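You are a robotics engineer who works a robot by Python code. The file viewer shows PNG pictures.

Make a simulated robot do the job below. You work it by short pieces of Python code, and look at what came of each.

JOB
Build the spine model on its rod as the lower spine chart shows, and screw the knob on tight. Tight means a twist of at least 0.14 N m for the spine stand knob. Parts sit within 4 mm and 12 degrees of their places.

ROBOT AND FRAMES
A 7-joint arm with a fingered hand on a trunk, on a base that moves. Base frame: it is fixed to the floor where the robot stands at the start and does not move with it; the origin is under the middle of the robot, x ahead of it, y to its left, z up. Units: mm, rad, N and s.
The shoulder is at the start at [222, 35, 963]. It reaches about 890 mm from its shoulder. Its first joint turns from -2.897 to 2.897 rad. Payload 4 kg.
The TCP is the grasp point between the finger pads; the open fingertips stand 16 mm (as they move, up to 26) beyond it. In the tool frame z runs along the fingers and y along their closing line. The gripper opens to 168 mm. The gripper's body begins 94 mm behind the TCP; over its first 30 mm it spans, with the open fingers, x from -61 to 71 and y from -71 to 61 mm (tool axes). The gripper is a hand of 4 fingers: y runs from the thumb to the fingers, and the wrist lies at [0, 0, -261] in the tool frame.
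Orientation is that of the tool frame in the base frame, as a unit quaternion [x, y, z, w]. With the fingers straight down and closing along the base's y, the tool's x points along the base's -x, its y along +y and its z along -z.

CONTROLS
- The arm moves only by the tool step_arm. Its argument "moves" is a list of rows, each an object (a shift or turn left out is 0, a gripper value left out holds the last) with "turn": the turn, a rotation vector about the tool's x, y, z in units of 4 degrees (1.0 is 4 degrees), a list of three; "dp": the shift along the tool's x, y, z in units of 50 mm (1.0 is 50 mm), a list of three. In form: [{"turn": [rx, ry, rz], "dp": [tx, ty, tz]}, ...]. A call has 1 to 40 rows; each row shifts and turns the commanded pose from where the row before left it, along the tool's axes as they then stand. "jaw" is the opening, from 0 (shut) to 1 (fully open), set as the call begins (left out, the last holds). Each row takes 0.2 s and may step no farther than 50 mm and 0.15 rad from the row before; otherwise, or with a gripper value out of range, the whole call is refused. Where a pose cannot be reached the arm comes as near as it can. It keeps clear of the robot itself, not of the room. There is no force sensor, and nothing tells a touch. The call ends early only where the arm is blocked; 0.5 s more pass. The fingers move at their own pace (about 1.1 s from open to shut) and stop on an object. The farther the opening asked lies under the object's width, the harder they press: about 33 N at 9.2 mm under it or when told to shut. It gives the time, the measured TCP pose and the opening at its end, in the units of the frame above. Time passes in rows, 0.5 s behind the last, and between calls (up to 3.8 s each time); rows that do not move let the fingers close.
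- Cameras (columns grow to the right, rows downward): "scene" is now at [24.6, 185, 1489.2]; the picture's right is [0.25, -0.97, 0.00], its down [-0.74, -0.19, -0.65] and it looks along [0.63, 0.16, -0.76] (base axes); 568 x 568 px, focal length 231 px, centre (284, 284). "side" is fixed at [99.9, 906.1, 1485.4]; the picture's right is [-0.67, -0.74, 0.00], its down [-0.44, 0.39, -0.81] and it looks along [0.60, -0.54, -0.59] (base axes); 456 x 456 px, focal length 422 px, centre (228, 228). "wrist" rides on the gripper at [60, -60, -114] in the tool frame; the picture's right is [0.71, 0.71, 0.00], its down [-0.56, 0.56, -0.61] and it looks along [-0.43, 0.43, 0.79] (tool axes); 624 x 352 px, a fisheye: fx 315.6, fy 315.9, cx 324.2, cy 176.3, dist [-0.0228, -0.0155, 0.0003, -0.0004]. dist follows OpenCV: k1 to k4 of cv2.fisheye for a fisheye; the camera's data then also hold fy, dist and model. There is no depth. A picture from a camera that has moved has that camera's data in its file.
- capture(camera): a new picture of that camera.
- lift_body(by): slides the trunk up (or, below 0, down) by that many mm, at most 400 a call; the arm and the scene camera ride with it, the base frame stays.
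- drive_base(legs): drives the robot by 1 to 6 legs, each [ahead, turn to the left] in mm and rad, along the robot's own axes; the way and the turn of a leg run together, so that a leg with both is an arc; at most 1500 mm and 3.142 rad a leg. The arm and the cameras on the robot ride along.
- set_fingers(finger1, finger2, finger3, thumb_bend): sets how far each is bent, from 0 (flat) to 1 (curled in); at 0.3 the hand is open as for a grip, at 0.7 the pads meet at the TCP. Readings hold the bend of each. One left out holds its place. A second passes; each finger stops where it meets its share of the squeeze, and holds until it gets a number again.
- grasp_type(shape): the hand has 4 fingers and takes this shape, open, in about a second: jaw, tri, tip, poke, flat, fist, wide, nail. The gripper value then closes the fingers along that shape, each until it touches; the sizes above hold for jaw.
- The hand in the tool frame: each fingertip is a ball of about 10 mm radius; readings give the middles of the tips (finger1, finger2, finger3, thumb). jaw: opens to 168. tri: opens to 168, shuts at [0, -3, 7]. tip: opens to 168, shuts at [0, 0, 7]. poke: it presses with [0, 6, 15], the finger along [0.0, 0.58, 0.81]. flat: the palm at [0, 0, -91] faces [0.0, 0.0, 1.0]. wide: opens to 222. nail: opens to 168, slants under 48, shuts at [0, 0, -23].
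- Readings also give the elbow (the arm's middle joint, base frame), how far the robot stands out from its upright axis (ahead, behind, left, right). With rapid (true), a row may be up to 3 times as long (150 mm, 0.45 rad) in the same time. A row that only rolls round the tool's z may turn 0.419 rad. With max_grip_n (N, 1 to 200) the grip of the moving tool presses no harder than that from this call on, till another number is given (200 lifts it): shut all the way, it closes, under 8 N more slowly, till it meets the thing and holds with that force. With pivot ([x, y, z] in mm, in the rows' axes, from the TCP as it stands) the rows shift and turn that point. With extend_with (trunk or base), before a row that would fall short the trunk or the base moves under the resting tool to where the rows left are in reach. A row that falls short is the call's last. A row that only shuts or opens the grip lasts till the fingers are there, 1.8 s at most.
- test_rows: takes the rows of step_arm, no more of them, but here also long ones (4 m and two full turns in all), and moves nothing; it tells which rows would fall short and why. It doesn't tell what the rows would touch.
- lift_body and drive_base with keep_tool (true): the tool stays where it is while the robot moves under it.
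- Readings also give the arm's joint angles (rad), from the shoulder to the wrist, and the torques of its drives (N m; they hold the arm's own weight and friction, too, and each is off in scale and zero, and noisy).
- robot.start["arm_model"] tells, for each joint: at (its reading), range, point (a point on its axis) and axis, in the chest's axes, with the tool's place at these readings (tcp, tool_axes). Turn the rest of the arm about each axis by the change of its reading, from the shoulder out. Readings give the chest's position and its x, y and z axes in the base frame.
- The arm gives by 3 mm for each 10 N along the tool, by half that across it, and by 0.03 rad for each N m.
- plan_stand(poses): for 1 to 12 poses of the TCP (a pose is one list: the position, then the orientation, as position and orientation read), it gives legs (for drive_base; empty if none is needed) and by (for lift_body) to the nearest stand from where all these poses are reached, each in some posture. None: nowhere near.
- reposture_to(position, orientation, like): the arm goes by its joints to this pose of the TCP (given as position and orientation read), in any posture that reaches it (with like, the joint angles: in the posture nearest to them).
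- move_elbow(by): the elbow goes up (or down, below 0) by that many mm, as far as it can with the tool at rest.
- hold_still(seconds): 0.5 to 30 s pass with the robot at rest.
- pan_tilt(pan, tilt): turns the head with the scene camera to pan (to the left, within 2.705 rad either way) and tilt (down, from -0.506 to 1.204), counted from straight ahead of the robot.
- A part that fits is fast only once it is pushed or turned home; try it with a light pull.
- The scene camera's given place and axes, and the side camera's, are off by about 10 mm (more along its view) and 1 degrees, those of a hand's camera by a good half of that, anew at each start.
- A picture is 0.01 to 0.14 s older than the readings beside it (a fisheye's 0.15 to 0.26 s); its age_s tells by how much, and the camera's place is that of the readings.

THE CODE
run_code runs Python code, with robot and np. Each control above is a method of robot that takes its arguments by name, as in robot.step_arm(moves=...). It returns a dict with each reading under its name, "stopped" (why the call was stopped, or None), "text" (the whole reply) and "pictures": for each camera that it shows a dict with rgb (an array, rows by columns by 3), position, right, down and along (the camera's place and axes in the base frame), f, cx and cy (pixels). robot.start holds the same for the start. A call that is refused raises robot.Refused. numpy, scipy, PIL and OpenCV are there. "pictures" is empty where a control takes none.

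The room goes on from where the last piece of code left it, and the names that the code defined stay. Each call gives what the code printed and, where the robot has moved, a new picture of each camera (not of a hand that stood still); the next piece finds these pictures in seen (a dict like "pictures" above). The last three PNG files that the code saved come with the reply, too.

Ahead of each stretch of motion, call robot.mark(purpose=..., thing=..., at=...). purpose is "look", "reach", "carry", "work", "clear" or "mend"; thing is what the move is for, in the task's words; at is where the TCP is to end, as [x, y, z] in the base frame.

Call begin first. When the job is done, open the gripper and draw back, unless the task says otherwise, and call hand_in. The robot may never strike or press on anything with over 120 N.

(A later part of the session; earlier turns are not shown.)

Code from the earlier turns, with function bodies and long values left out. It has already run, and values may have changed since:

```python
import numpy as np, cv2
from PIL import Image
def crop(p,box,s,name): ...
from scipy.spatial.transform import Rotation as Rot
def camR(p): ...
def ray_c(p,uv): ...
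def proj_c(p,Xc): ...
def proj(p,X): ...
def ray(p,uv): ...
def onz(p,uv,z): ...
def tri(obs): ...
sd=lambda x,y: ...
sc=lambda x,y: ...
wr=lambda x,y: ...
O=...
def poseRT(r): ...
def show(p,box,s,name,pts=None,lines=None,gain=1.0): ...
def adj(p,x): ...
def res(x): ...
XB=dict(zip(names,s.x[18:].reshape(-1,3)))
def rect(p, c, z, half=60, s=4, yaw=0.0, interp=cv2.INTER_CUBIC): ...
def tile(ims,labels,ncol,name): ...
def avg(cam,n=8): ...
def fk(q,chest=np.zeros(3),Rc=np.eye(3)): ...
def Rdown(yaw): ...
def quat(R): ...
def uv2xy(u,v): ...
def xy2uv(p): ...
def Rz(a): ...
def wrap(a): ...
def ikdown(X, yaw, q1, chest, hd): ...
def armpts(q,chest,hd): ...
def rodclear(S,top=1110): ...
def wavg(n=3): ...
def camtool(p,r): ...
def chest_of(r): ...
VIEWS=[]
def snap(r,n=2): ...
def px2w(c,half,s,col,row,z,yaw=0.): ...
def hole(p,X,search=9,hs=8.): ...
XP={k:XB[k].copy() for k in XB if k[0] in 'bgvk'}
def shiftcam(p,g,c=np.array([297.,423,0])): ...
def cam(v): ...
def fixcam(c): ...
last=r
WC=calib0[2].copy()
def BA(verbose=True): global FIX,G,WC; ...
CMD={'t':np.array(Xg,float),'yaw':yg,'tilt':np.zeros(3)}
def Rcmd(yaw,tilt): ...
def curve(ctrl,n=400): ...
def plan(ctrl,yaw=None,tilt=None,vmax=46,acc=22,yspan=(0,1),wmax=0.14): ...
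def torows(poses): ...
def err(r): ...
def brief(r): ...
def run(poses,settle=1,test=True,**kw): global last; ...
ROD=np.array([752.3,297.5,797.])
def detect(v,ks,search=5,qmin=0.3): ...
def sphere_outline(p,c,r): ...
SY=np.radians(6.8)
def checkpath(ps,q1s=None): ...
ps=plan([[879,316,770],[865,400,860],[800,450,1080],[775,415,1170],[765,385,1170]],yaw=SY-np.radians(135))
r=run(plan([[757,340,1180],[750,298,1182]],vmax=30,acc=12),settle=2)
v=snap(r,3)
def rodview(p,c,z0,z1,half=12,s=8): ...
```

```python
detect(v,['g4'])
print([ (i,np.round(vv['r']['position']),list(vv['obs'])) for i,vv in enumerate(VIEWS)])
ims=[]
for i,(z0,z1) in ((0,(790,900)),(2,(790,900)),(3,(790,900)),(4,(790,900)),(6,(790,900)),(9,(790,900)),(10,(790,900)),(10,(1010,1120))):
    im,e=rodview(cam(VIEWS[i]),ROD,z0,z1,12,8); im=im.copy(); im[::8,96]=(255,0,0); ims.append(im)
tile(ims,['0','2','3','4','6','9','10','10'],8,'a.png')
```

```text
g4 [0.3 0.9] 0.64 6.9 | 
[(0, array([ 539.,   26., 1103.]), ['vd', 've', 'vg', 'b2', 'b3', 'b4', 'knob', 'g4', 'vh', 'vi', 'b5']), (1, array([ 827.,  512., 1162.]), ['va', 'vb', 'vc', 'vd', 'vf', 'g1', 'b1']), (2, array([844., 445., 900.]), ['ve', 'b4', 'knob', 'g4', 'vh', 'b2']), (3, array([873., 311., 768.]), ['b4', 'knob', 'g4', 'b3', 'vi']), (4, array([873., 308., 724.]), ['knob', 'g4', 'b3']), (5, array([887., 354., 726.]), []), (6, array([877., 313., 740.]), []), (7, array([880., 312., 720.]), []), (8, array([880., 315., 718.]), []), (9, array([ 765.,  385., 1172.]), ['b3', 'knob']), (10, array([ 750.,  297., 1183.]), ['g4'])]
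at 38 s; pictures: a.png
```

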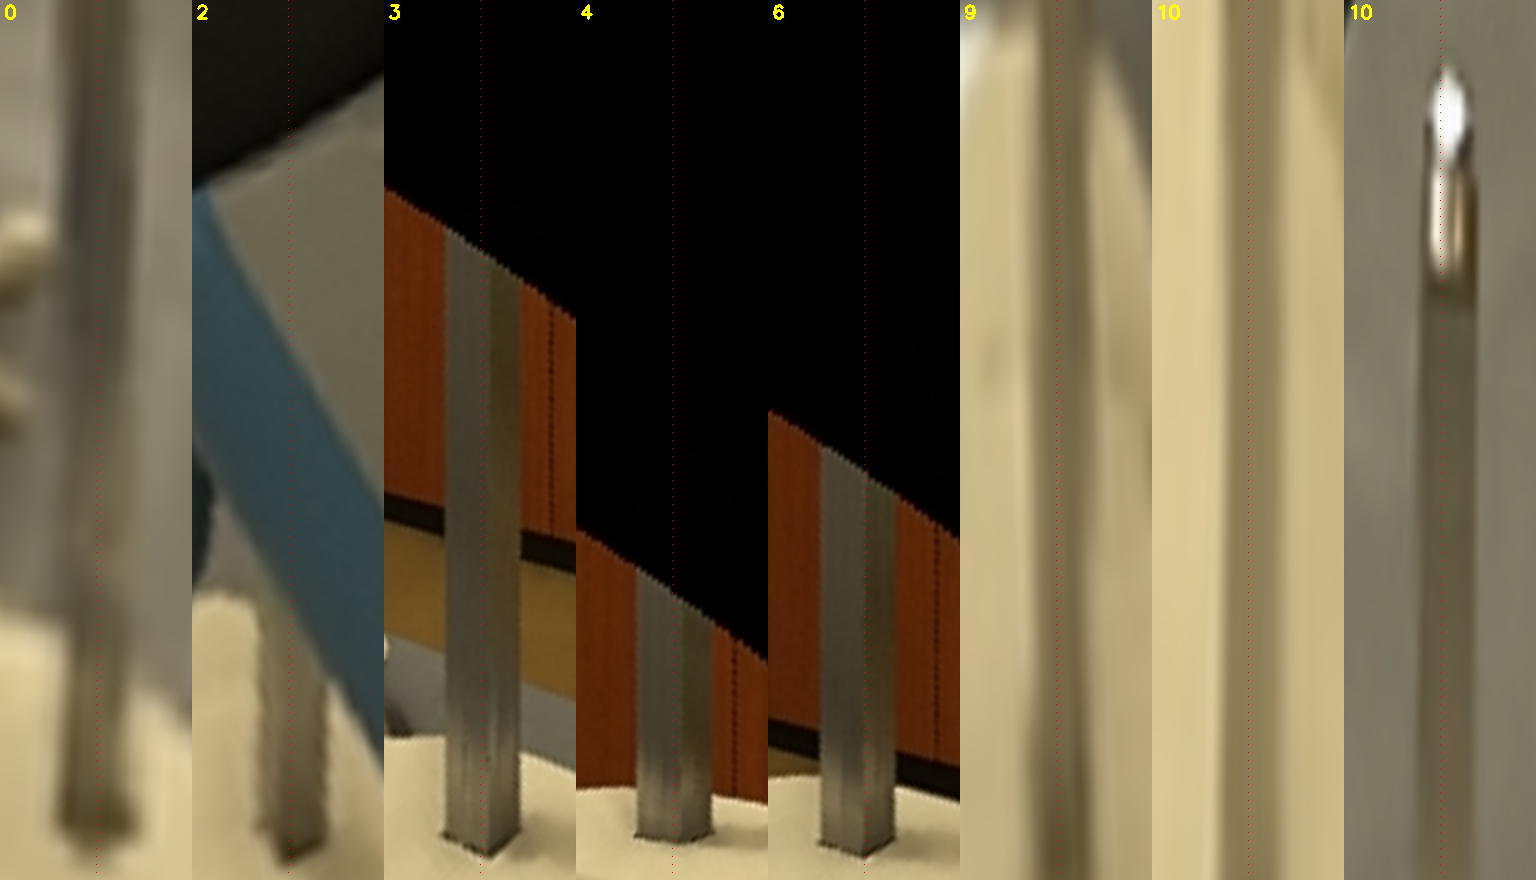

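```python
ct=[camtool(vv['p'],vv['r']) for vv in VIEWS]
print(np.mean([c[0] for c in ct],0),np.std([c[0] for c in ct],0))
Rm=Rot.from_matrix([c[1] for c in ct]); Rct=Rm.mean().as_matrix(); print(Rct,(Rm*Rm.mean().inv()).as_rotvec().std(0))
tct=np.array([60.,-60,-114])
def toolcam(p):
    # camera in a frame with origin TCP, z up, x 'ahead' when yaw=0 (Rdown(0))
    q=dict(p); D=Rdown(0); q['position']=D@tct; q['right'],q['down'],q['along']=(D@Rct).T; return adj(q,WC)
def rodedges(v,z0,z1,c=None):
    c=ROD if c is None else c; C=cam(v); im,e=rodview(C,c,z0,z1,10,10); pr=im.astype(float).mean(0)
    g=np.linalg.norm(np.gradient(cv2.GaussianBlur(pr[None],(0,0),1.5)[0],axis=0),axis=1); a=(np.arange(len(g))+.5)/10-10
    out=[]
    for m in ((a<-1.8)&(a>-7),(a>2.2)&(a<7)):
        i=np.argmax(g*m); w=g[i-6:i+7]-g[i]*0.5; w=np.clip(w,0,None); out.append((w*a[i-6:i+7]).sum()/w.sum())
    mid=np.mean(out); X=np.array([c[0]+mid*e[0],c[1]+mid*e[1],(z0+z1)/2])
    return proj(C,X)[0],out
for i,zs in ((0,[(800,815),(850,890)]),(2,[(800,812)]),(3,[(812,830),(840,860)]),(4,[(803,820)]),(6,[(810,835)]),(9,[(800,830),(850,880)]),(10,[(800,850),(1020,1075)])):
    VIEWS[i]['rodline']=[]
    for z0,z1 in zs:
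        uv,o=rodedges(VIEWS[i],z0,z1); VIEWS[i]['rodline'].append(uv); print(i,z0,np.round(o,2),'w',round(o[1]-o[0],2),'mid',round(np.mean(o),2))
detect(VIEWS[6],['knob','g4','b3']); detect(VIEWS[8],['knob','g4'])
XP['tip']=np.array([752.3,297.5,1105.]); VIEWS[10]['obs']['tip']=np.array([300+591/20-.5,70+692/20-.5])
O['tip']=((180+641/12-.5,110+217/12-.5),None,None)
BA(['tip','knob'])
def sqfit(p,X,hs=3.75,yaw0=0.,ret=False):
    # fit the square hole's four edges in the plane z=X[2]; returns centre, yaw, size
    X=np.array(X,float); yaw=yaw0; s=20; half=7
    for it in range(4):
        im=rect(p,X,X[2],half,s,yaw).astype(float).max(2); n=im.shape[0]; g=(np.arange(n)+.5)/s-half
        E=[]
        for k in range(4):
            m=np.rot90(im,k); ts=[];es=[]
            for t in np.linspace(-2.3,2.3,7):
                j=int((t+half)*s); pr=m[:,j-6:j+7].mean(1)
                hi=pr[(g>-hs-2.2)&(g<-hs-1.2)].mean(); lo=pr[(g>-hs+1.2)&(g<-hs+2.2)].mean()
                seg=(g>-hs-1.2)&(g<-hs+1.2); e=-hs-1.2+np.clip((pr[seg]-lo)/(hi-lo),0,1).sum()/s
                ts.append(t); es.append(-e)
            E.append(np.polyfit(ts,es,1))
        E=np.array(E)   # k=0 top(+x), 1 right(-y), 2 bottom, 3 left
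        da=(E[0,1]-E[2,1])/2; db=(E[3,1]-E[1,1])/2
        X[:2]+=Rz(yaw)[:2,:2]@[da,db]; yaw+=E[:,0].mean()
    return X,yaw,(E[0,1]+E[2,1],E[1,1]+E[3,1]),E[:,0].round(3)
v=VIEWS[10]; TC=toolcam(v['p'])
X=onz(TC,(331,165),-9.3)[0]; X,yw,sz,sl=sqfit(TC,X,yaw0=np.radians(135)); print('hole in hand',X,np.degrees(yw),sz,sl)
print('from fingers',Rdown(0)@np.array([(27.7-25.2)/2,(30.3-22.9)/2,0]))
Image.fromarray(rect(TC,X,X[2],28,14,np.radians(135))).save('a.png')
```

```text
[  60.61654323  -61.08976361 -113.06836136] [0.82220889 1.10682759 1.0300204 ]
[[ 0.70703957 -0.55843545 -0.43387198]
 [ 0.70717384  0.55793672  0.43429457]
 [-0.00045237 -0.61388636  0.78939428]] [0.00173918 0.0016254  0.00148558]
0 800 [-4.54  4.03] w 8.56 mid -0.25
0 850 [-4.36  4.95] w 9.3 mid 0.29
2 800 [-3.69  4.97] w 8.65 mid 0.64
3 812 [-4.31  5.05] w 9.35 mid 0.37
3 840 [-4.4   5.07] w 9.47 mid 0.33
4 803 [-4.48  4.98] w 9.46 mid 0.25
6 810 [-5.5   3.94] w 9.44 mid -0.78
9 800 [-3.12  4.06] w 7.18 mid 0.47
9 850 [-3.44  4.44] w 7.87 mid 0.5
10 800 [-3.15  4.52] w 7.67 mid 0.68
10 1020 [-2.76  4.46] w 7.22 mid 0.85
knob [ 0.  -1.3] 0.59 6.1 | g4 [0.1 0.2] 0.71 7.2 | b3 [ 2.2 -0.9] 0.6 7.3 | 
knob [0.2 0.7] 0.59 6.1 | REJ g4 [-2.9  2.6] 0.52 8.8 | 
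cost 25.8 n 273 WC [-0.0004  0.0002  0.0093 -1.2022  0.7075 -5.3032] sd [0.0015 0.0016 0.002  0.6964 0.8314 0.9714] G [-0.2393  0.1045 -0.    ]
knob [850.9 365.  713.7] [0.6 0.7 1.3]
tip [ 751.9  297.3 1106.6] [0.6 0.7 1.1]
[-0.0004, 0.0009, 0.0004, 0.1885, 0.0651, 0.0791] {'b3': [0.2, 0.1], 'knob': [0.1, 0.0]}
[-0.0005, -0.0001, -0.0, 0.3089, 0.2982, 0.0875] {'g4': [-0.1, 0.0], 'tip': [0.1, 0.1]}
hole in hand [ 1.73662451  5.07273536 -9.3       ] 134.33407712923852 (np.float64(7.559779418636561), np.float64(7.363524475704239)) [-0.014 -0.004 -0.001  0.019]
from fingers [-1.25  3.7   0.  ]
at 38 s; pictures: a.png
```

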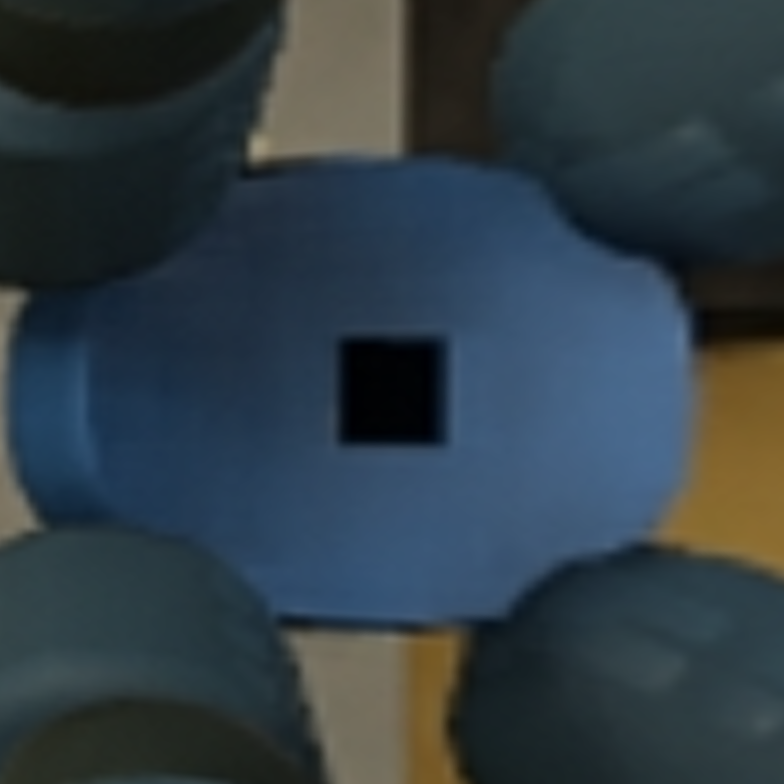

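```python
def updmount():
    global tct,Rct
    ct=[camtool(vv['p'],vv['r']) for vv in VIEWS]
    tct=(np.sum([c[0] for c in ct],0)+4*np.array([60.,-60,-114]))/(len(ct)+4); Rct=Rot.from_matrix([c[1] for c in ct]).mean().as_matrix()
updmount(); print(tct)
def tool_from_cam(C,p):
    # world pose of the 'level' hand frame implied by world camera C
    TC=toolcam(p); Rw=camR(C)@camR(TC).T; return Rw,C['position']-Rw@TC['position']
v=VIEWS[10]; TC=toolcam(v['p'])
X=onz(TC,(331,165),-8.3)[0]; H,yw,sz,sl=sqfit(TC,X,yaw0=np.radians(135)); print(H,np.degrees(yw))
Rw,tw=tool_from_cam(cam(v),v['p']); print('hand by camera',tw,'cmd',CMD['t'],'rot err',Rot.from_matrix(Rw@Rz(CMD['yaw']).T).as_rotvec())
Hw=Rw@H+tw; print('hole world',Hw,'tip',XP['tip'])
dxy=XP['tip'][:2]-Hw[:2]; ny=SY-yw; print(dxy,np.degrees(ny))
tgt=CMD['t'][:2]+dxy; ZT=XP['tip'][2]
ps=plan([[*tgt,1150],[*tgt,1130]],yaw=ny,vmax=22,acc=12)+[(np.array([*tgt,z]),ny,np.zeros(3)) for z in (1126,1123,1120.5,1119)]
r=run(ps,settle=1)
v=snap(r,3); show(v['p'],(290,105,372,205),12,'a.png',gain=1.6)
```

```text
[  60.4521317   -60.79915998 -113.31679833]
[ 0.45960316  3.38171682 -8.3       ] 134.34380442030692
hand by camera [ 749.19803263  298.21458125 1182.39518058] cmd [ 750.  298. 1182.] rot err [-0.00202913 -0.0021363   0.00023649]
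hole world [ 751.5896581   295.74584869 1174.10526316] tip [ 751.94128768  297.26923643 1106.57363062]
[0.35162958 1.52338774] -127.5438044203069
t 40.1 stop None pos [750.9, 299.8, 1118.7] err [ 0.5  0.3 -0.3] [ 0.0018  0.0009 -0.0043] w 32.9 
  q [-0.564, 1.403, 0.12, 1.503, 0.002, 1.517, -0.065] chest z 1103.4 rodclear 151 
  tips [[27.7, 0.2, 6.9], [-0.3, 30.3, 6.4], [-25.2, 0.6, 6.4], [1.0, -22.9, 7.6]] tq [-0.67, 0.13, -10.33, -6.55, 0.02, -0.06, 0.0]
at 40 s; pictures: scene, wrist, side, a.png
```

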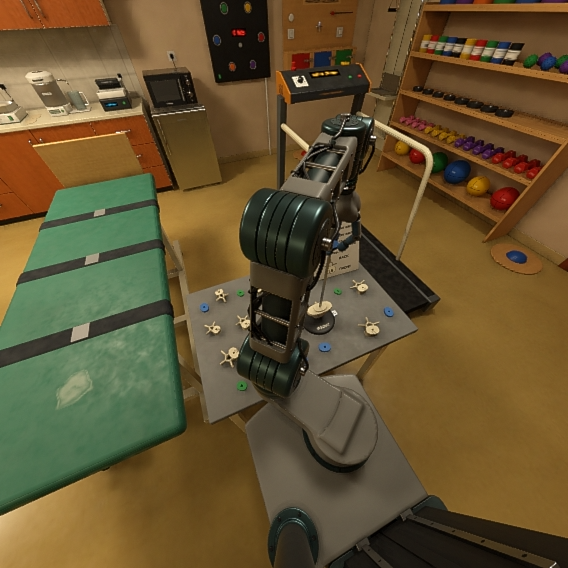

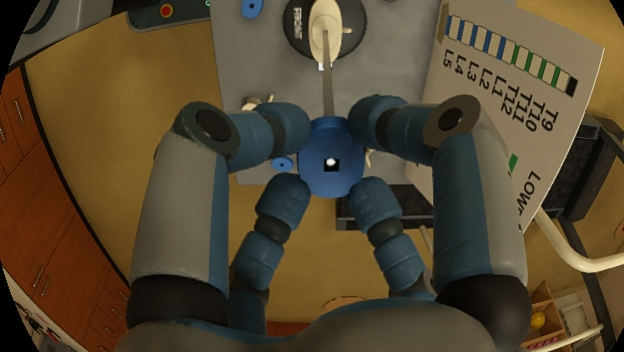

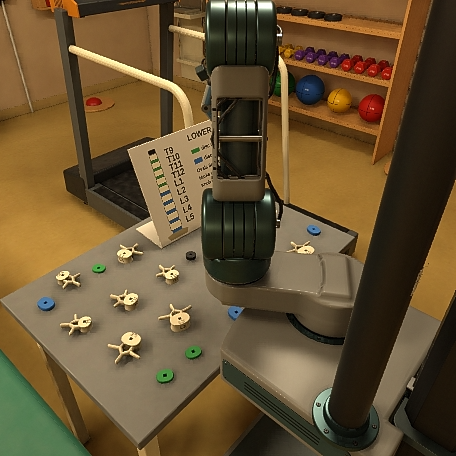

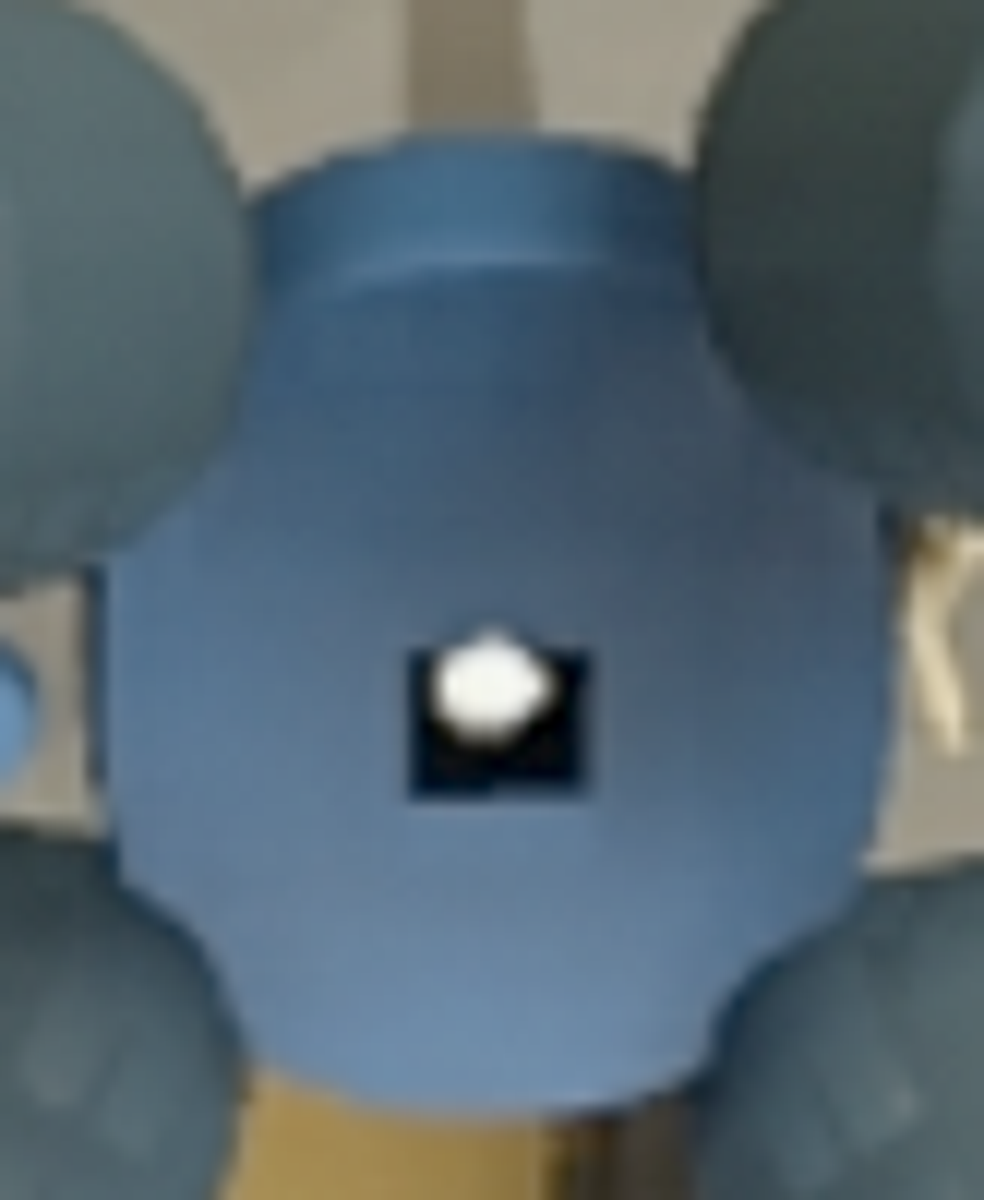

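```python
def blob(p,uv,r=7,thr=200):
    im=p['rgb'].astype(float).min(2); yy,xx=np.mgrid[:im.shape[0],:im.shape[1]]
    w=np.clip((im-thr+40)/60,0,1)*(np.hypot(xx-uv[0],yy-uv[1])<r); return np.array([(w*xx).sum(),(w*yy).sum()])/w.sum(),w.sum()
uv,a=blob(v['p'],(330.2,161.7)); print(uv,a)
v['obs']['tip']=uv; detect(v,['b3','b5']); BA(['tip'])
Rw,tw=tool_from_cam(cam(v),v['p']); print('hole',Rw@H+tw,'tip',XP['tip'])
view=Rz(CMD['yaw'])@np.array([1,1,0])/np.sqrt(2); rightv=np.array([-view[1],view[0],0]); print(view,rightv,camR(v['p'])[:,0])
t=CMD['t']+0.5*view-0.35*camR(v['p'])[:,0]*[1,1,0]
ps=[(np.array([t[0],t[1],z]),CMD['yaw'],np.zeros(3)) for z in (1116,1111,1107,1104.5,1102.5,1100.5)]
r=run(ps,settle=1)
v=snap(r,3); show(v['p'],(290,105,372,205),12,'a.png',gain=1.6)
```

```text
[330.34542411 161.48995536] 29.866666666666667
b3 [-0.2 -0.9] 0.66 7.2 | b5 [-0.8 -1.5] 0.54 6.9 | 
cost 27.1 n 285 WC [-0.0004  0.0003  0.0091 -1.2312  0.4457 -5.0877] sd [0.0013 0.0016 0.002  0.6799 0.7954 0.9504] G [-0.2879  0.0014 -0.0002]
tip [ 751.9  297.2 1107.1] [0.6 0.7 1.1]
[-0.0006, -0.0001, -0.0001, 0.2657, 0.687, 0.1528] {'g4': [-0.1, -0.1], 'tip': [0.1, 0.2]}
[0.0005, 0.0004, -0.0001, 0.131, -0.6568, -0.0062] {'tip': [0.0, -0.1], 'b3': [-0.0, 0.0], 'b5': [0.1, -0.0]}
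hole [ 752.13076505  297.36789261 1110.69978949] tip [ 751.87784306  297.19220208 1107.09308162]
[ 0.12976816 -0.99154436  0.        ] [0.99154436 0.12976816 0.        ] [0.99198255 0.12635574 0.00220211]
t 42.0 stop None pos [749.7, 299.4, 1100.2] err [-0.4  0.4 -0.3] [ 0.0018  0.0009 -0.0043] w 32.9 
  q [-0.578, 1.422, 0.129, 1.559, -0.005, 1.456, -0.063] chest z 1103.4 rodclear 131 
  tips [[27.7, 0.2, 6.9], [-0.3, 30.3, 6.4], [-25.2, 0.6, 6.4], [-0.3, -23.9, 7.1]] tq [0.3, 0.84, -9.95, -6.88, 0.27, -0.73, -0.05]
at 42 s; pictures: scene, wrist, side, a.png
```

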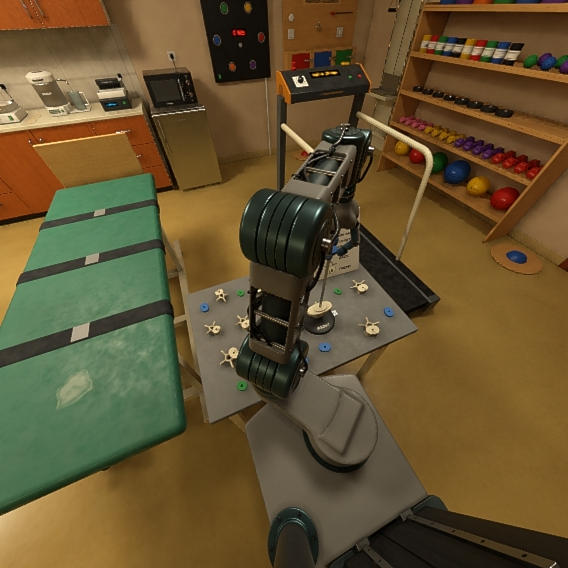

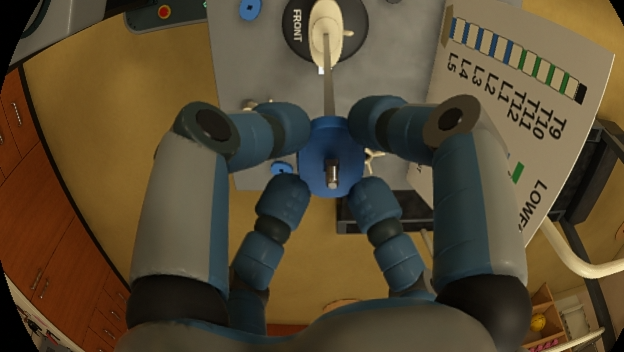

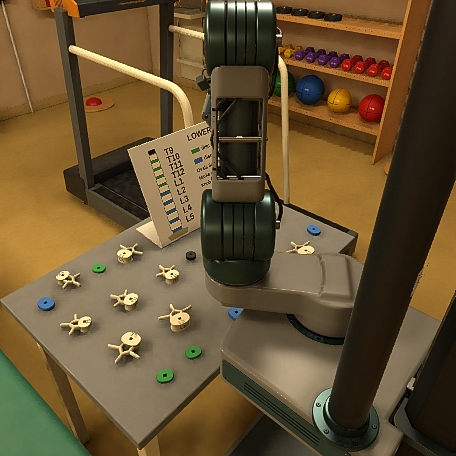

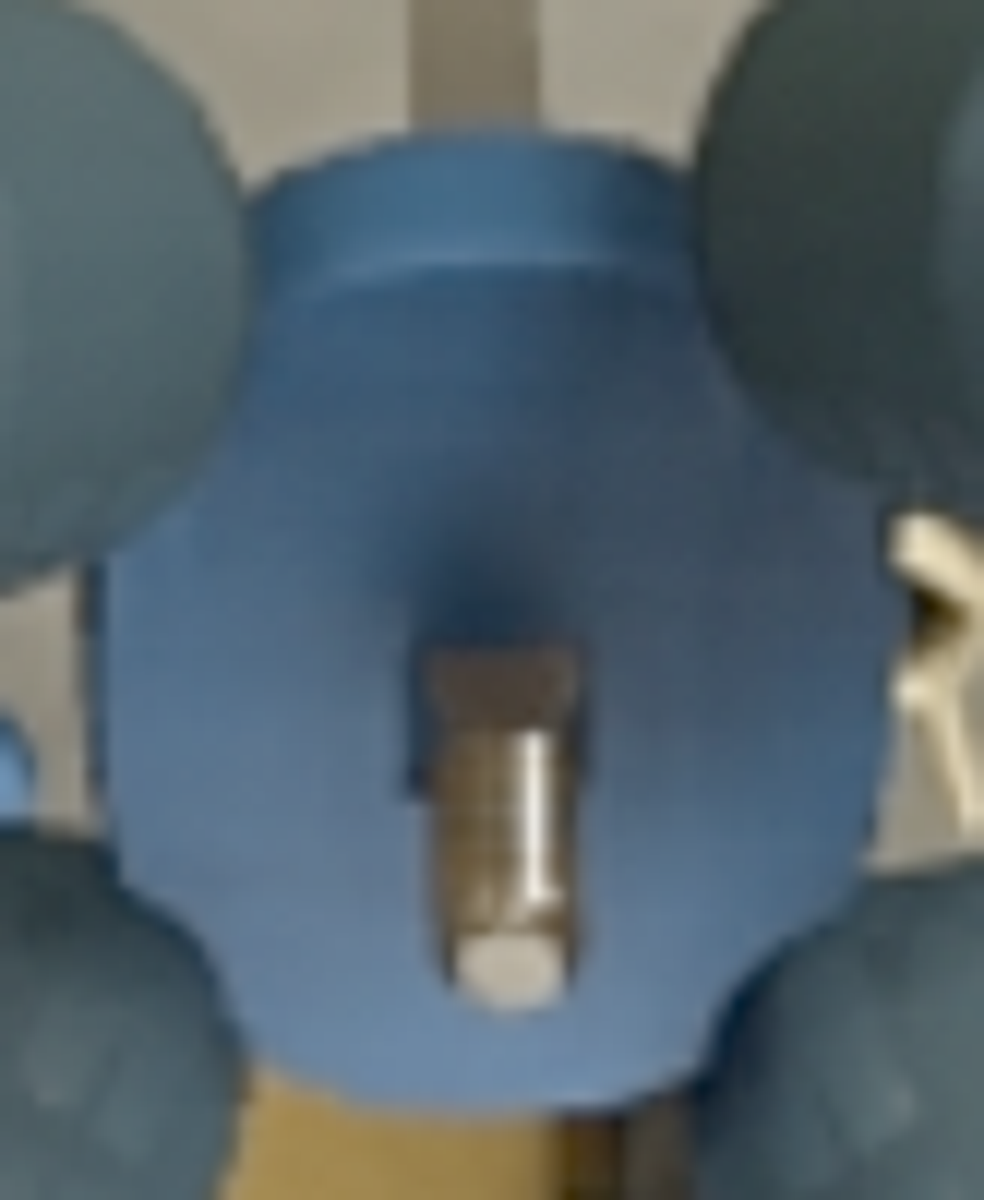

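```python
def lateral_force(r):
    # rough side force on the hand from the two wrist drives
    ch,hd=chest_of(r); pts,axs,tcp,Rt=fk(r['joint angles'],ch,Rz(hd)); tq=np.array(r['joint torques'])
    A=np.array([np.cross(axs[i],tcp-[0,0,8]-pts[i])[:2]/1000 for i in (0,1,4,5)]); b=-(tq[[0,1,4,5]]-[-0.75,0.2,0,-0.1]); w=np.array([1/.3,1/.3,1/.05,1/.05])
    return np.linalg.lstsq(A*w[:,None],b*w,rcond=None)[0].round(1)
print(lateral_force(last))
v['obs']['tip']=np.array([290+511/12-.5,105+972/12-.5]); detect(v,['b3'])
t=CMD['t']+[0,0.7,0]
r=run(plan([[t[0],t[1],1095],[t[0],t[1],1036]],vmax=18,acc=10),settle=0); print(lateral_force(r))
v=snap(r); show(v['p'],(250,90,410,352),4,'a.png',gain=1.4)
```

```text
[-0.3  3.2]
b3 [0.1 0.4] 0.67 7.1 | 
t 43.8 stop None pos [750.8, 300.5, 1035.0] err [ 0.7  0.8 -1. ] [ 0.0018  0.0009 -0.0043] w 32.5 
  q [-0.625, 1.47, 0.18, 1.723, 0.0, 1.239, -0.066] chest z 1103.4 rodclear 66 
  tips [[27.7, 0.2, 6.9], [-0.3, 30.3, 6.4], [-25.2, 0.6, 6.4], [0.3, -23.3, 7.6]] tq [-0.7, 0.36, -10.98, -6.5, 0.16, -0.15, -0.01]
[0.4 0.7]
at 44 s; pictures: scene, wrist, side, a.png
```

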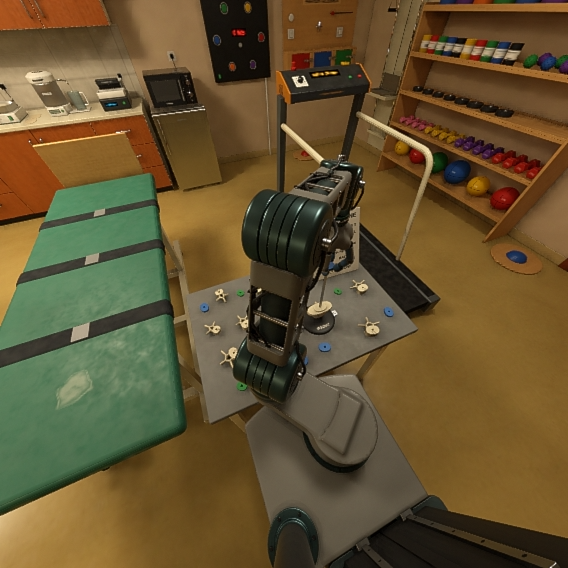

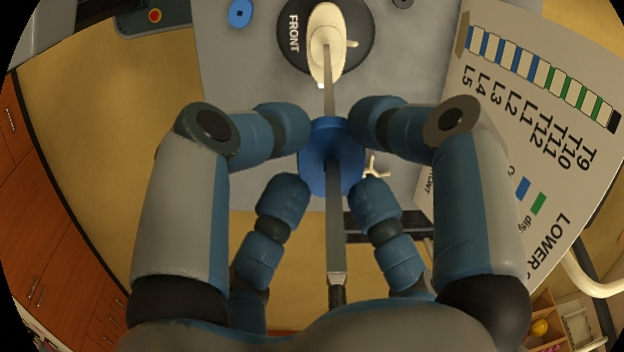

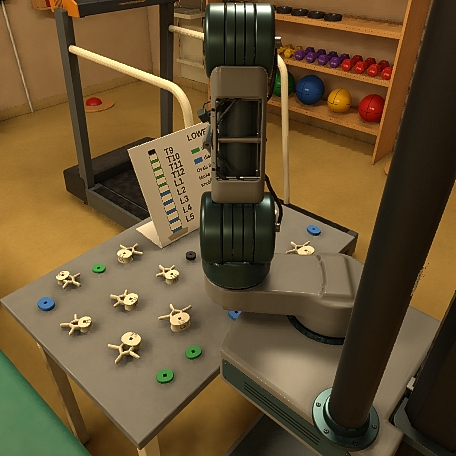

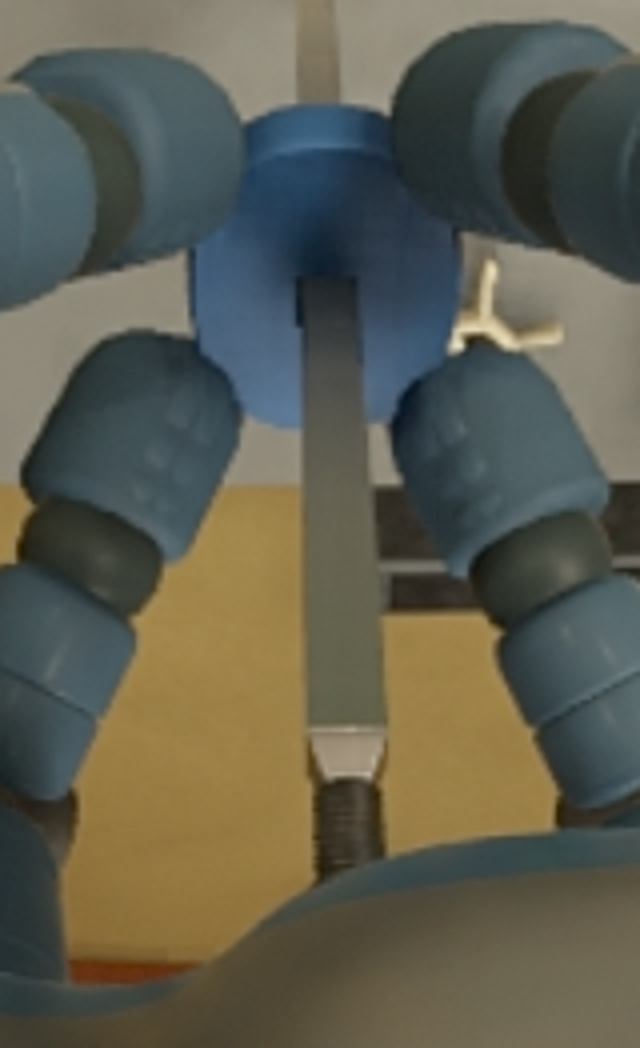

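```python
robot.mark(purpose='clear',thing='first blue disc',at=[750,300,1140])
r=robot.grasp_type(shape='tip'); last=r; brief(r)
v=snap(r); show(v['p'],(250,0,410,160),6,'a.png')
```

```text
t 44.7 stop None pos [750.8, 300.4, 1035.3] err [ 0.7  0.7 -0.7] [ 0.0009 -0.0018 -0.0043] w 166.1 
  q [-0.625, 1.47, 0.178, 1.723, 0.0, 1.239, -0.068] chest z 1103.4 rodclear 66 
  tips [[113.8, 0.0, -4.4], [0.3, 87.1, 8.5], [-113.7, 0.1, -4.0], [0.1, -89.4, 7.7]] tq [-0.67, 0.14, -10.77, -6.45, 0.04, -0.08, -0.01]
at 45 s; pictures: scene, wrist, side, a.png
```

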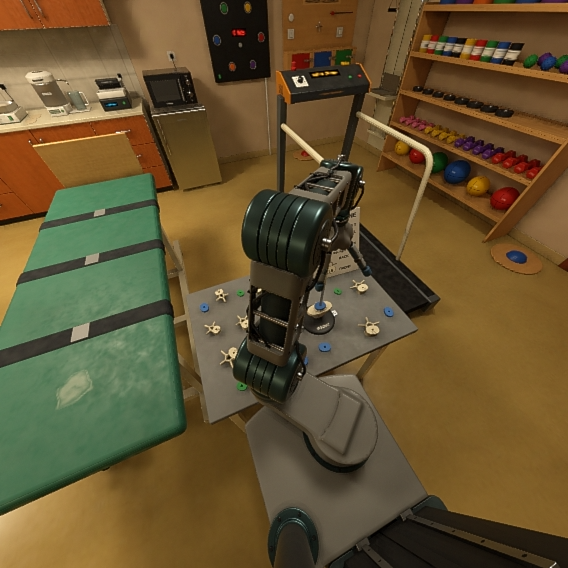

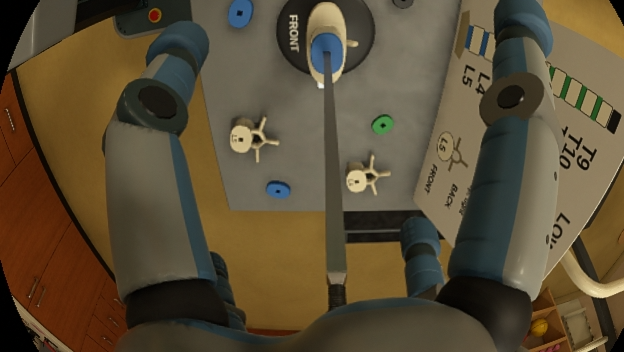

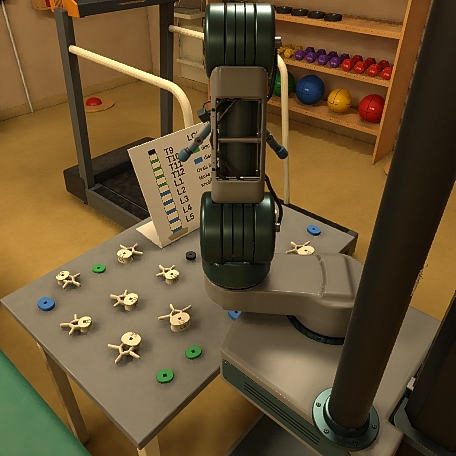

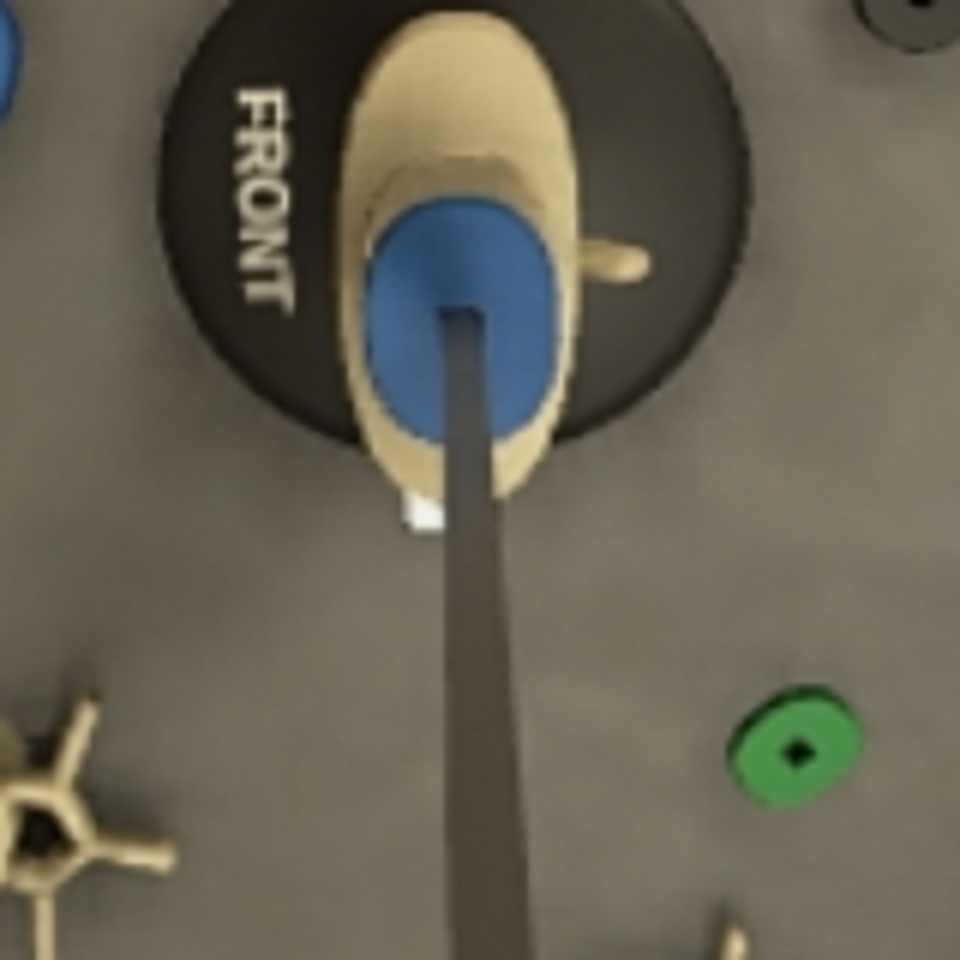

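```python
detect(v,['b3','g4','vi','vh','b5'])
v['rodline']=[rodedges(v,z0,z1)[0] for z0,z1 in ((900,960),(1020,1060))]
BA(['tip','vi','vh','b5','b3','g4']); updmount(); ROD[:2]=XP['tip'][:2]
def handspheres(tipr):
    # tipr: radii of finger1, finger2, finger3, thumb ; tool frame spheres
    S=[(0,0,-125,42),(0,0,-170,42),(0,0,-215,45),(66,-66,-126,20),(45,-45,-128,12)]
    for (ux,uy),rr in zip(((1,0),(0,1),(-1,0),(0,-1)),tipr):
        b=np.array([40.,-85]); t=np.array([rr,6.5 if rr<100 else -15.]); D=min(np.linalg.norm(t-b),107.9); a=np.arccos((62**2+D*D-46**2)/(2*62*D)); an=np.arctan2(*(t-b))+a
        k=b+62*np.array([np.sin(an),np.cos(an)])
        for q in [t,(t+k)/2,k,(2*k+b)/3,(k+2*b)/3,b]: S.append((q[0]*ux,q[0]*uy,q[1],11.5))
        S.append((39*ux,39*uy,-112,22))
    return np.array(S,float)
STACK={'top':806.}
CHP=[XB['ch1']+[2,5,-3],XB['ch2']+[2,3,-3],XB['ch3']+[2,5,-3]]
def obst():
    Pn=[(*ROD[:2],z,5) for z in np.arange(800,1104,8)]
    Rs=Rz(SY)
    for y in (-32,0,32): Pn.append((*(ROD+Rs@[0,y,0])[:2],778,24))
    for z in np.arange(820,STACK['top'],15):
        for o,rr in (((0,0,0),26),((55,0,0),6),((40,0,0),8),((27,44,0),6),((27,-44,0),6),((24,25,0),8),((24,-25,0),8)): Pn.append((*(ROD+Rs@np.array(o))[:2],z,rr))
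    for a in np.linspace(0,1,28):
        for b in np.linspace(0,1,20): Pn.append((*(CHP[0]+a*(CHP[1]-CHP[0])+b*(CHP[2]-CHP[0])),4))
    return np.array(Pn)
def clearance(ps,tipr,part=0):
    Ob=obst(); Hs=handspheres(tipr)
    if part: Hs=np.r_[Hs,[[0,0,5,28]],[[-45,0,5,16]],[[-25,35,5,14]],[[-25,-35,5,14]]]
    out=[]; prev=(CMD['t'],CMD['yaw'],CMD['tilt'])
    for p,y,tl in ps:
        m=1e9
        for a in (.5,1):
            W=Hs[:,:3]@Rcmd(prev[1]+a*(y-prev[1]),tl).T+prev[0]+a*(p-prev[0])
            m=min(m,(np.linalg.norm(W[:,None]-Ob[None,:,:3],axis=2)-Hs[:,3:]-Ob[None,:,3]).min())
        out.append(int(m)); prev=(p,y,tl)
    return out
h=XP['vi']; PSI={'vi':-8,'vh':16,'vg':-13,'vf':115,'vb':-73,'vd':28,'ve':2,'va':-160,'vc':52}
ps=plan([[750,300,1150],[735,270,1195],[660,140,1150],[h[0],h[1],1000],[h[0],h[1],772]],yaw=np.radians(PSI['vi']),yspan=(0.1,0.92))
print(len(ps),clearance(ps,(124,60,124,60)))
print(robot.test_rows(moves=torows(ps))['text'])
```

```text
b3 [ 0.2 -1. ] 0.68 7.2 | g4 [ 0.5 -1.1] 0.69 6.8 | vi [ 0.  -1.3] 0.69 6.9 | vh [ 0.6 -0.7] 0.59 6.6 | b5 [ 0.  -1.6] 0.58 6.8 | 
cost 29.1 n 313 WC [-0.0003  0.0006  0.009  -1.3271  0.4247 -5.091 ] sd [0.0012 0.0015 0.0019 0.6561 0.7714 0.9341] G [-0.2588 -0.025  -0.0002]
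b3 [629.2 317.5 708.5] [0.6 0.6 1.1]
g4 [863.2 157.6 705.7] [0.6 0.8 1.2]
vh [836.7  51.  723.8] [0.9 0.8 1.3]
vi [636.2 116.6 724.8] [0.7 0.7 1.2]
b5 [699.   -0.1 708.5] [0.9 0.8 1.1]
tip [ 752.   297.3 1107. ] [0.6 0.7 1. ]
[-0.0003, -0.0001, 0.0, -0.0857, 0.3361, 0.002] {'tip': [-0.0, 0.0], 'b3': [0.0, 0.0]}
[0.001, 0.0004, 0.0004, -0.5051, -0.3096, -0.0084] {'b3': [0.1, -0.1], 'g4': [0.0, -0.1], 'vi': [0.1, -0.0], 'vh': [-0.0, 0.1], 'b5': [0.1, -0.1]}
21 [23, 40, 40, 45, 62, 78, 89, 86, 90, 105, 114, 113, 114, 114, 114, 116, 120, 114, 106, 99, 98]
every row is in reach
fingertips at the last pose, as now bent (base frame): [[520.0, 133.0, 778.0], [649.0, 206.0, 764.0], [751.0, 101.0, 778.0], [623.0, 26.0, 765.0]]
at 45 s; pictures: scene, wrist, side
```

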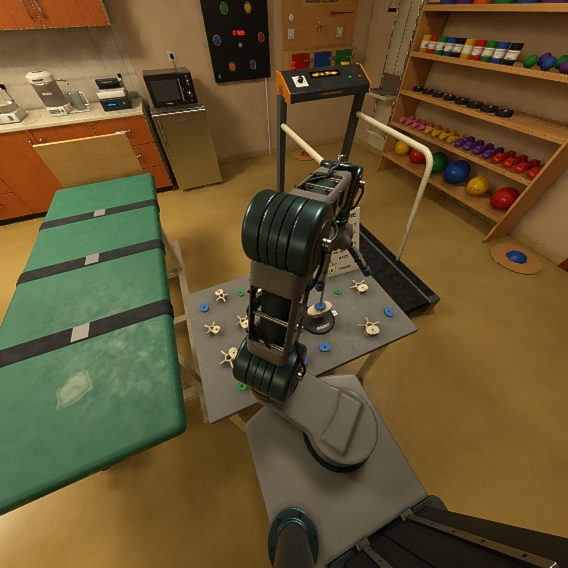

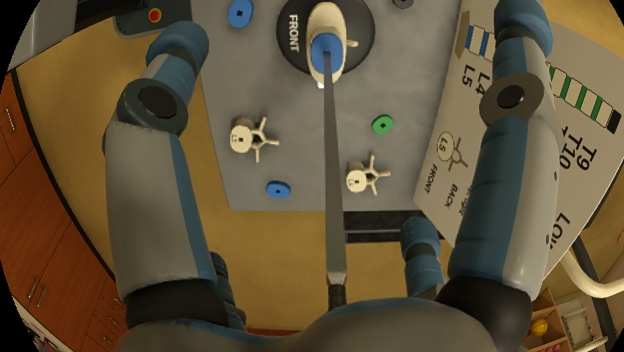

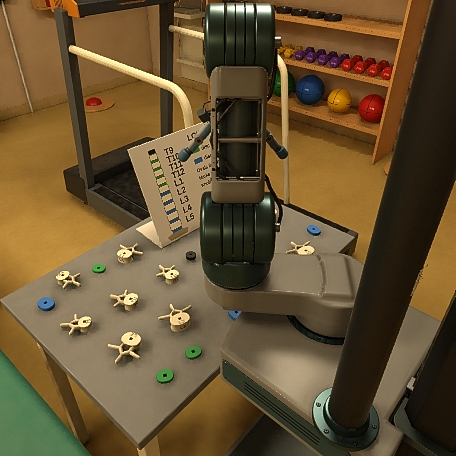

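```python
print(clearance(ps,(124,47,124,47)))
robot.mark(purpose='reach',thing='vertebra L5',at=[636,117,721])
r=run(ps,settle=1,jaw=76/168)
v=snap(r); detect(v,['vi','b5','b3','g4']); BA(['vi','tip']); updmount()
X,yw,sz,sl=sqfit(cam(v),XP['vi'],yaw0=np.radians(-8)); print(X,np.degrees(yw),sz,sl)
Image.fromarray(rect(cam(v),X,X[2],65,7,yw)).save('a.png')
```

```text
[23, 27, 27, 33, 53, 73, 86, 86, 90, 105, 117, 117, 118, 119, 120, 122, 125, 122, 109, 102, 101]
t 49.4 stop None pos [638.9, 115.9, 772.5] err [ 2.7 -0.7  0.5] [-0.0017  0.0041 -0.0004] w 76.0 
  q [-0.326, 1.682, 0.831, 1.723, 0.005, 0.586, -2.67] chest z 1101.1 rodclear 123 
  tips [[124.0, 0.2, -12.7], [0.1, 47.2, 5.9], [-125.5, -0.7, -12.8], [0.1, -47.2, 5.7]] tq [-1.15, 0.46, -15.29, -4.2, 0.07, -0.25, 0.03]
vi [-0.2  0.4] 0.69 7.4 | b5 [-3.3 -0. ] 0.63 6.7 | REJ b3 [10.2  4. ] 0.02 8.4 | g4 [-2.1 -0.7] 0.76 6.8 | 
cost 37.0 n 325 WC [-0.0002  0.      0.009  -1.4118  0.5651 -4.9544] sd [0.0012 0.0015 0.0018 0.5758 0.727  0.8772] G [-0.5295  0.009  -0.0005]
vi [636.4 116.8 725.2] [0.5 0.5 1.1]
tip [ 751.8  297.1 1106.9] [0.4 0.6 1. ]
[0.001, 0.0002, 0.0006, -0.529, -0.3103, 0.009] {'b3': [0.0, -0.1], 'g4': [0.1, -0.1], 'vi': [0.4, -0.0], 'vh': [0.0, 0.1], 'b5': [-0.3, -0.1]}
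[-0.0003, -0.0002, -0.0019, -0.1818, 0.4081, -0.2204] {'vi': [0.1, -0.3], 'b5': [-0.2, 0.6], 'g4': [-0.0, -0.0]}
[636.62854102 116.76869481 725.2132091 ] -7.5579371286984065 (np.float64(7.453745699120043), np.float64(7.535574938250696)) [ 0.002  0.023 -0.008 -0.017]
at 49 s; pictures: scene, wrist, side, a.png
```

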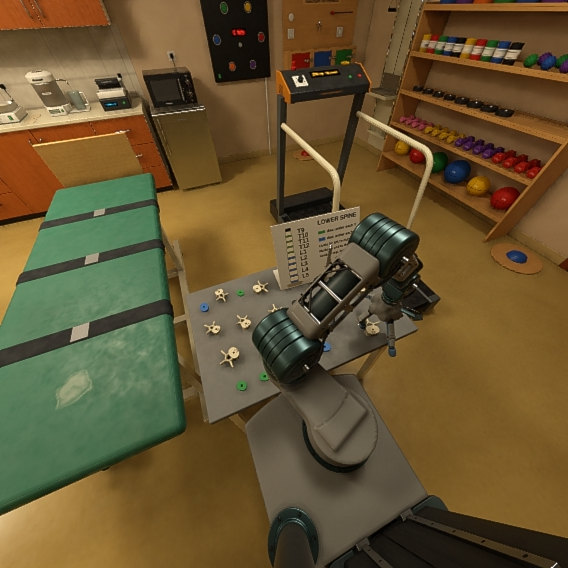

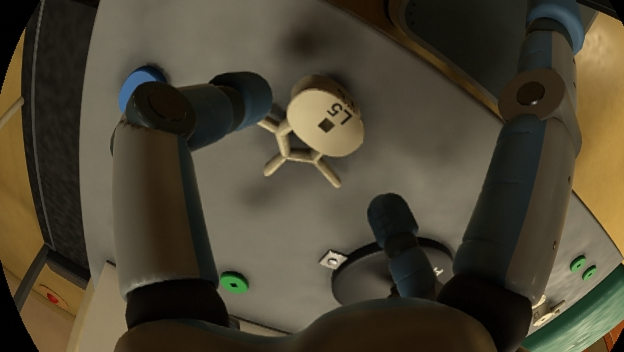

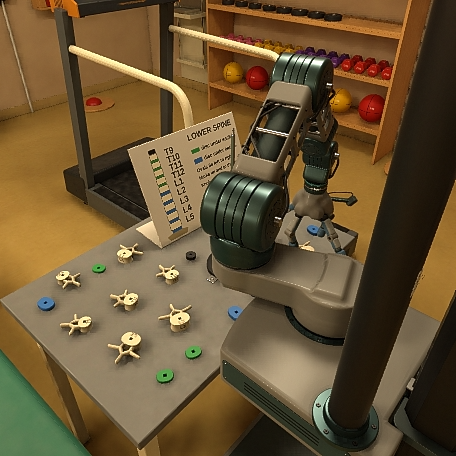

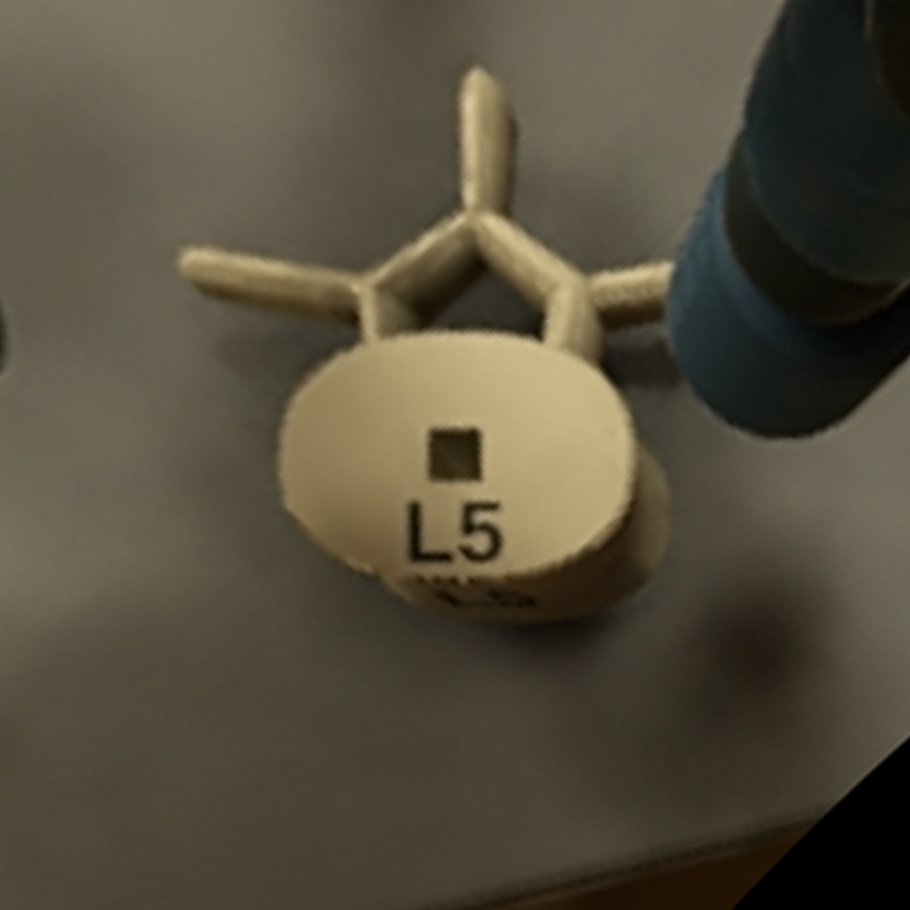

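```python
del v['obs']['b5']
def handpos(v): return tool_from_cam(cam(v),v['p'])
print('hand by camera',handpos(v)[1],CMD['t'])
def descend_and_grip(X,yaw,z,force,hyaw,tol=3.0,off=(0,0),nclose=4):
    tgt=np.array([X[0]+off[0],X[1]+off[1],z])
    r=run(plan([[tgt[0],tgt[1],z+12],tgt],yaw=yaw,vmax=22,acc=12),settle=0)
    v=snap(r); Xh,uv,q,sz=hole(cam(v),X,search=9); e=err(r)[0]
    print('before closing: part',(Xh-X)[:2].round(1),round(q,2),round(sz,1))
    if q<0.3 or np.hypot(*(Xh-X)[:2])>tol or abs(e[2])>2.6: raise RuntimeError('not as expected; not closing')
    r=run([],settle=nclose,test=False,jaw=0,max_grip_n=force)
    return snap(r)
v=descend_and_grip(X,yw,720,12,0,off=(-0.5,0))
show(v['p'],(220,60,440,260),5,'a.png',gain=1.2)
```

```text
hand by camera [635.35452009 116.40902966 772.50261437] [636.1624045  116.56956024 772.        ]
t 50.7 stop None pos [636.3, 117.6, 719.3] err [ 0.2  0.8 -0.7] [-0.0019  0.0021 -0.0002] w 76.0 
  q [-0.321, 1.679, 0.986, 1.663, 0.005, 0.494, -2.681] chest z 1101.5 rodclear 119 
  tips [[124.0, 0.2, -12.7], [0.1, 47.2, 5.9], [-125.5, -0.7, -12.8], [0.1, -47.2, 5.7]] tq [-1.0, 0.36, -15.81, -3.79, 0.05, -0.24, 0.03]
before closing: part [-0.9 -0.5] 0.64 7.3
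t 53.5 stop None pos [636.2, 117.7, 719.4] err [ 0.1  0.9 -0.6] [-0.0019  0.0021 -0.0002] w 47.3 
  q [-0.321, 1.679, 0.986, 1.663, 0.005, 0.492, -2.679] chest z 1101.5 rodclear 119 
  tips [[102.4, 0.2, 2.9], [0.8, 32.8, 6.9], [-105.8, 0.2, 1.0], [0.5, -31.8, 5.8]] tq [-0.69, 0.11, -15.72, -4.03, 0.04, -0.16, -0.01]
at 53 s; pictures: scene, wrist, side, a.png
```

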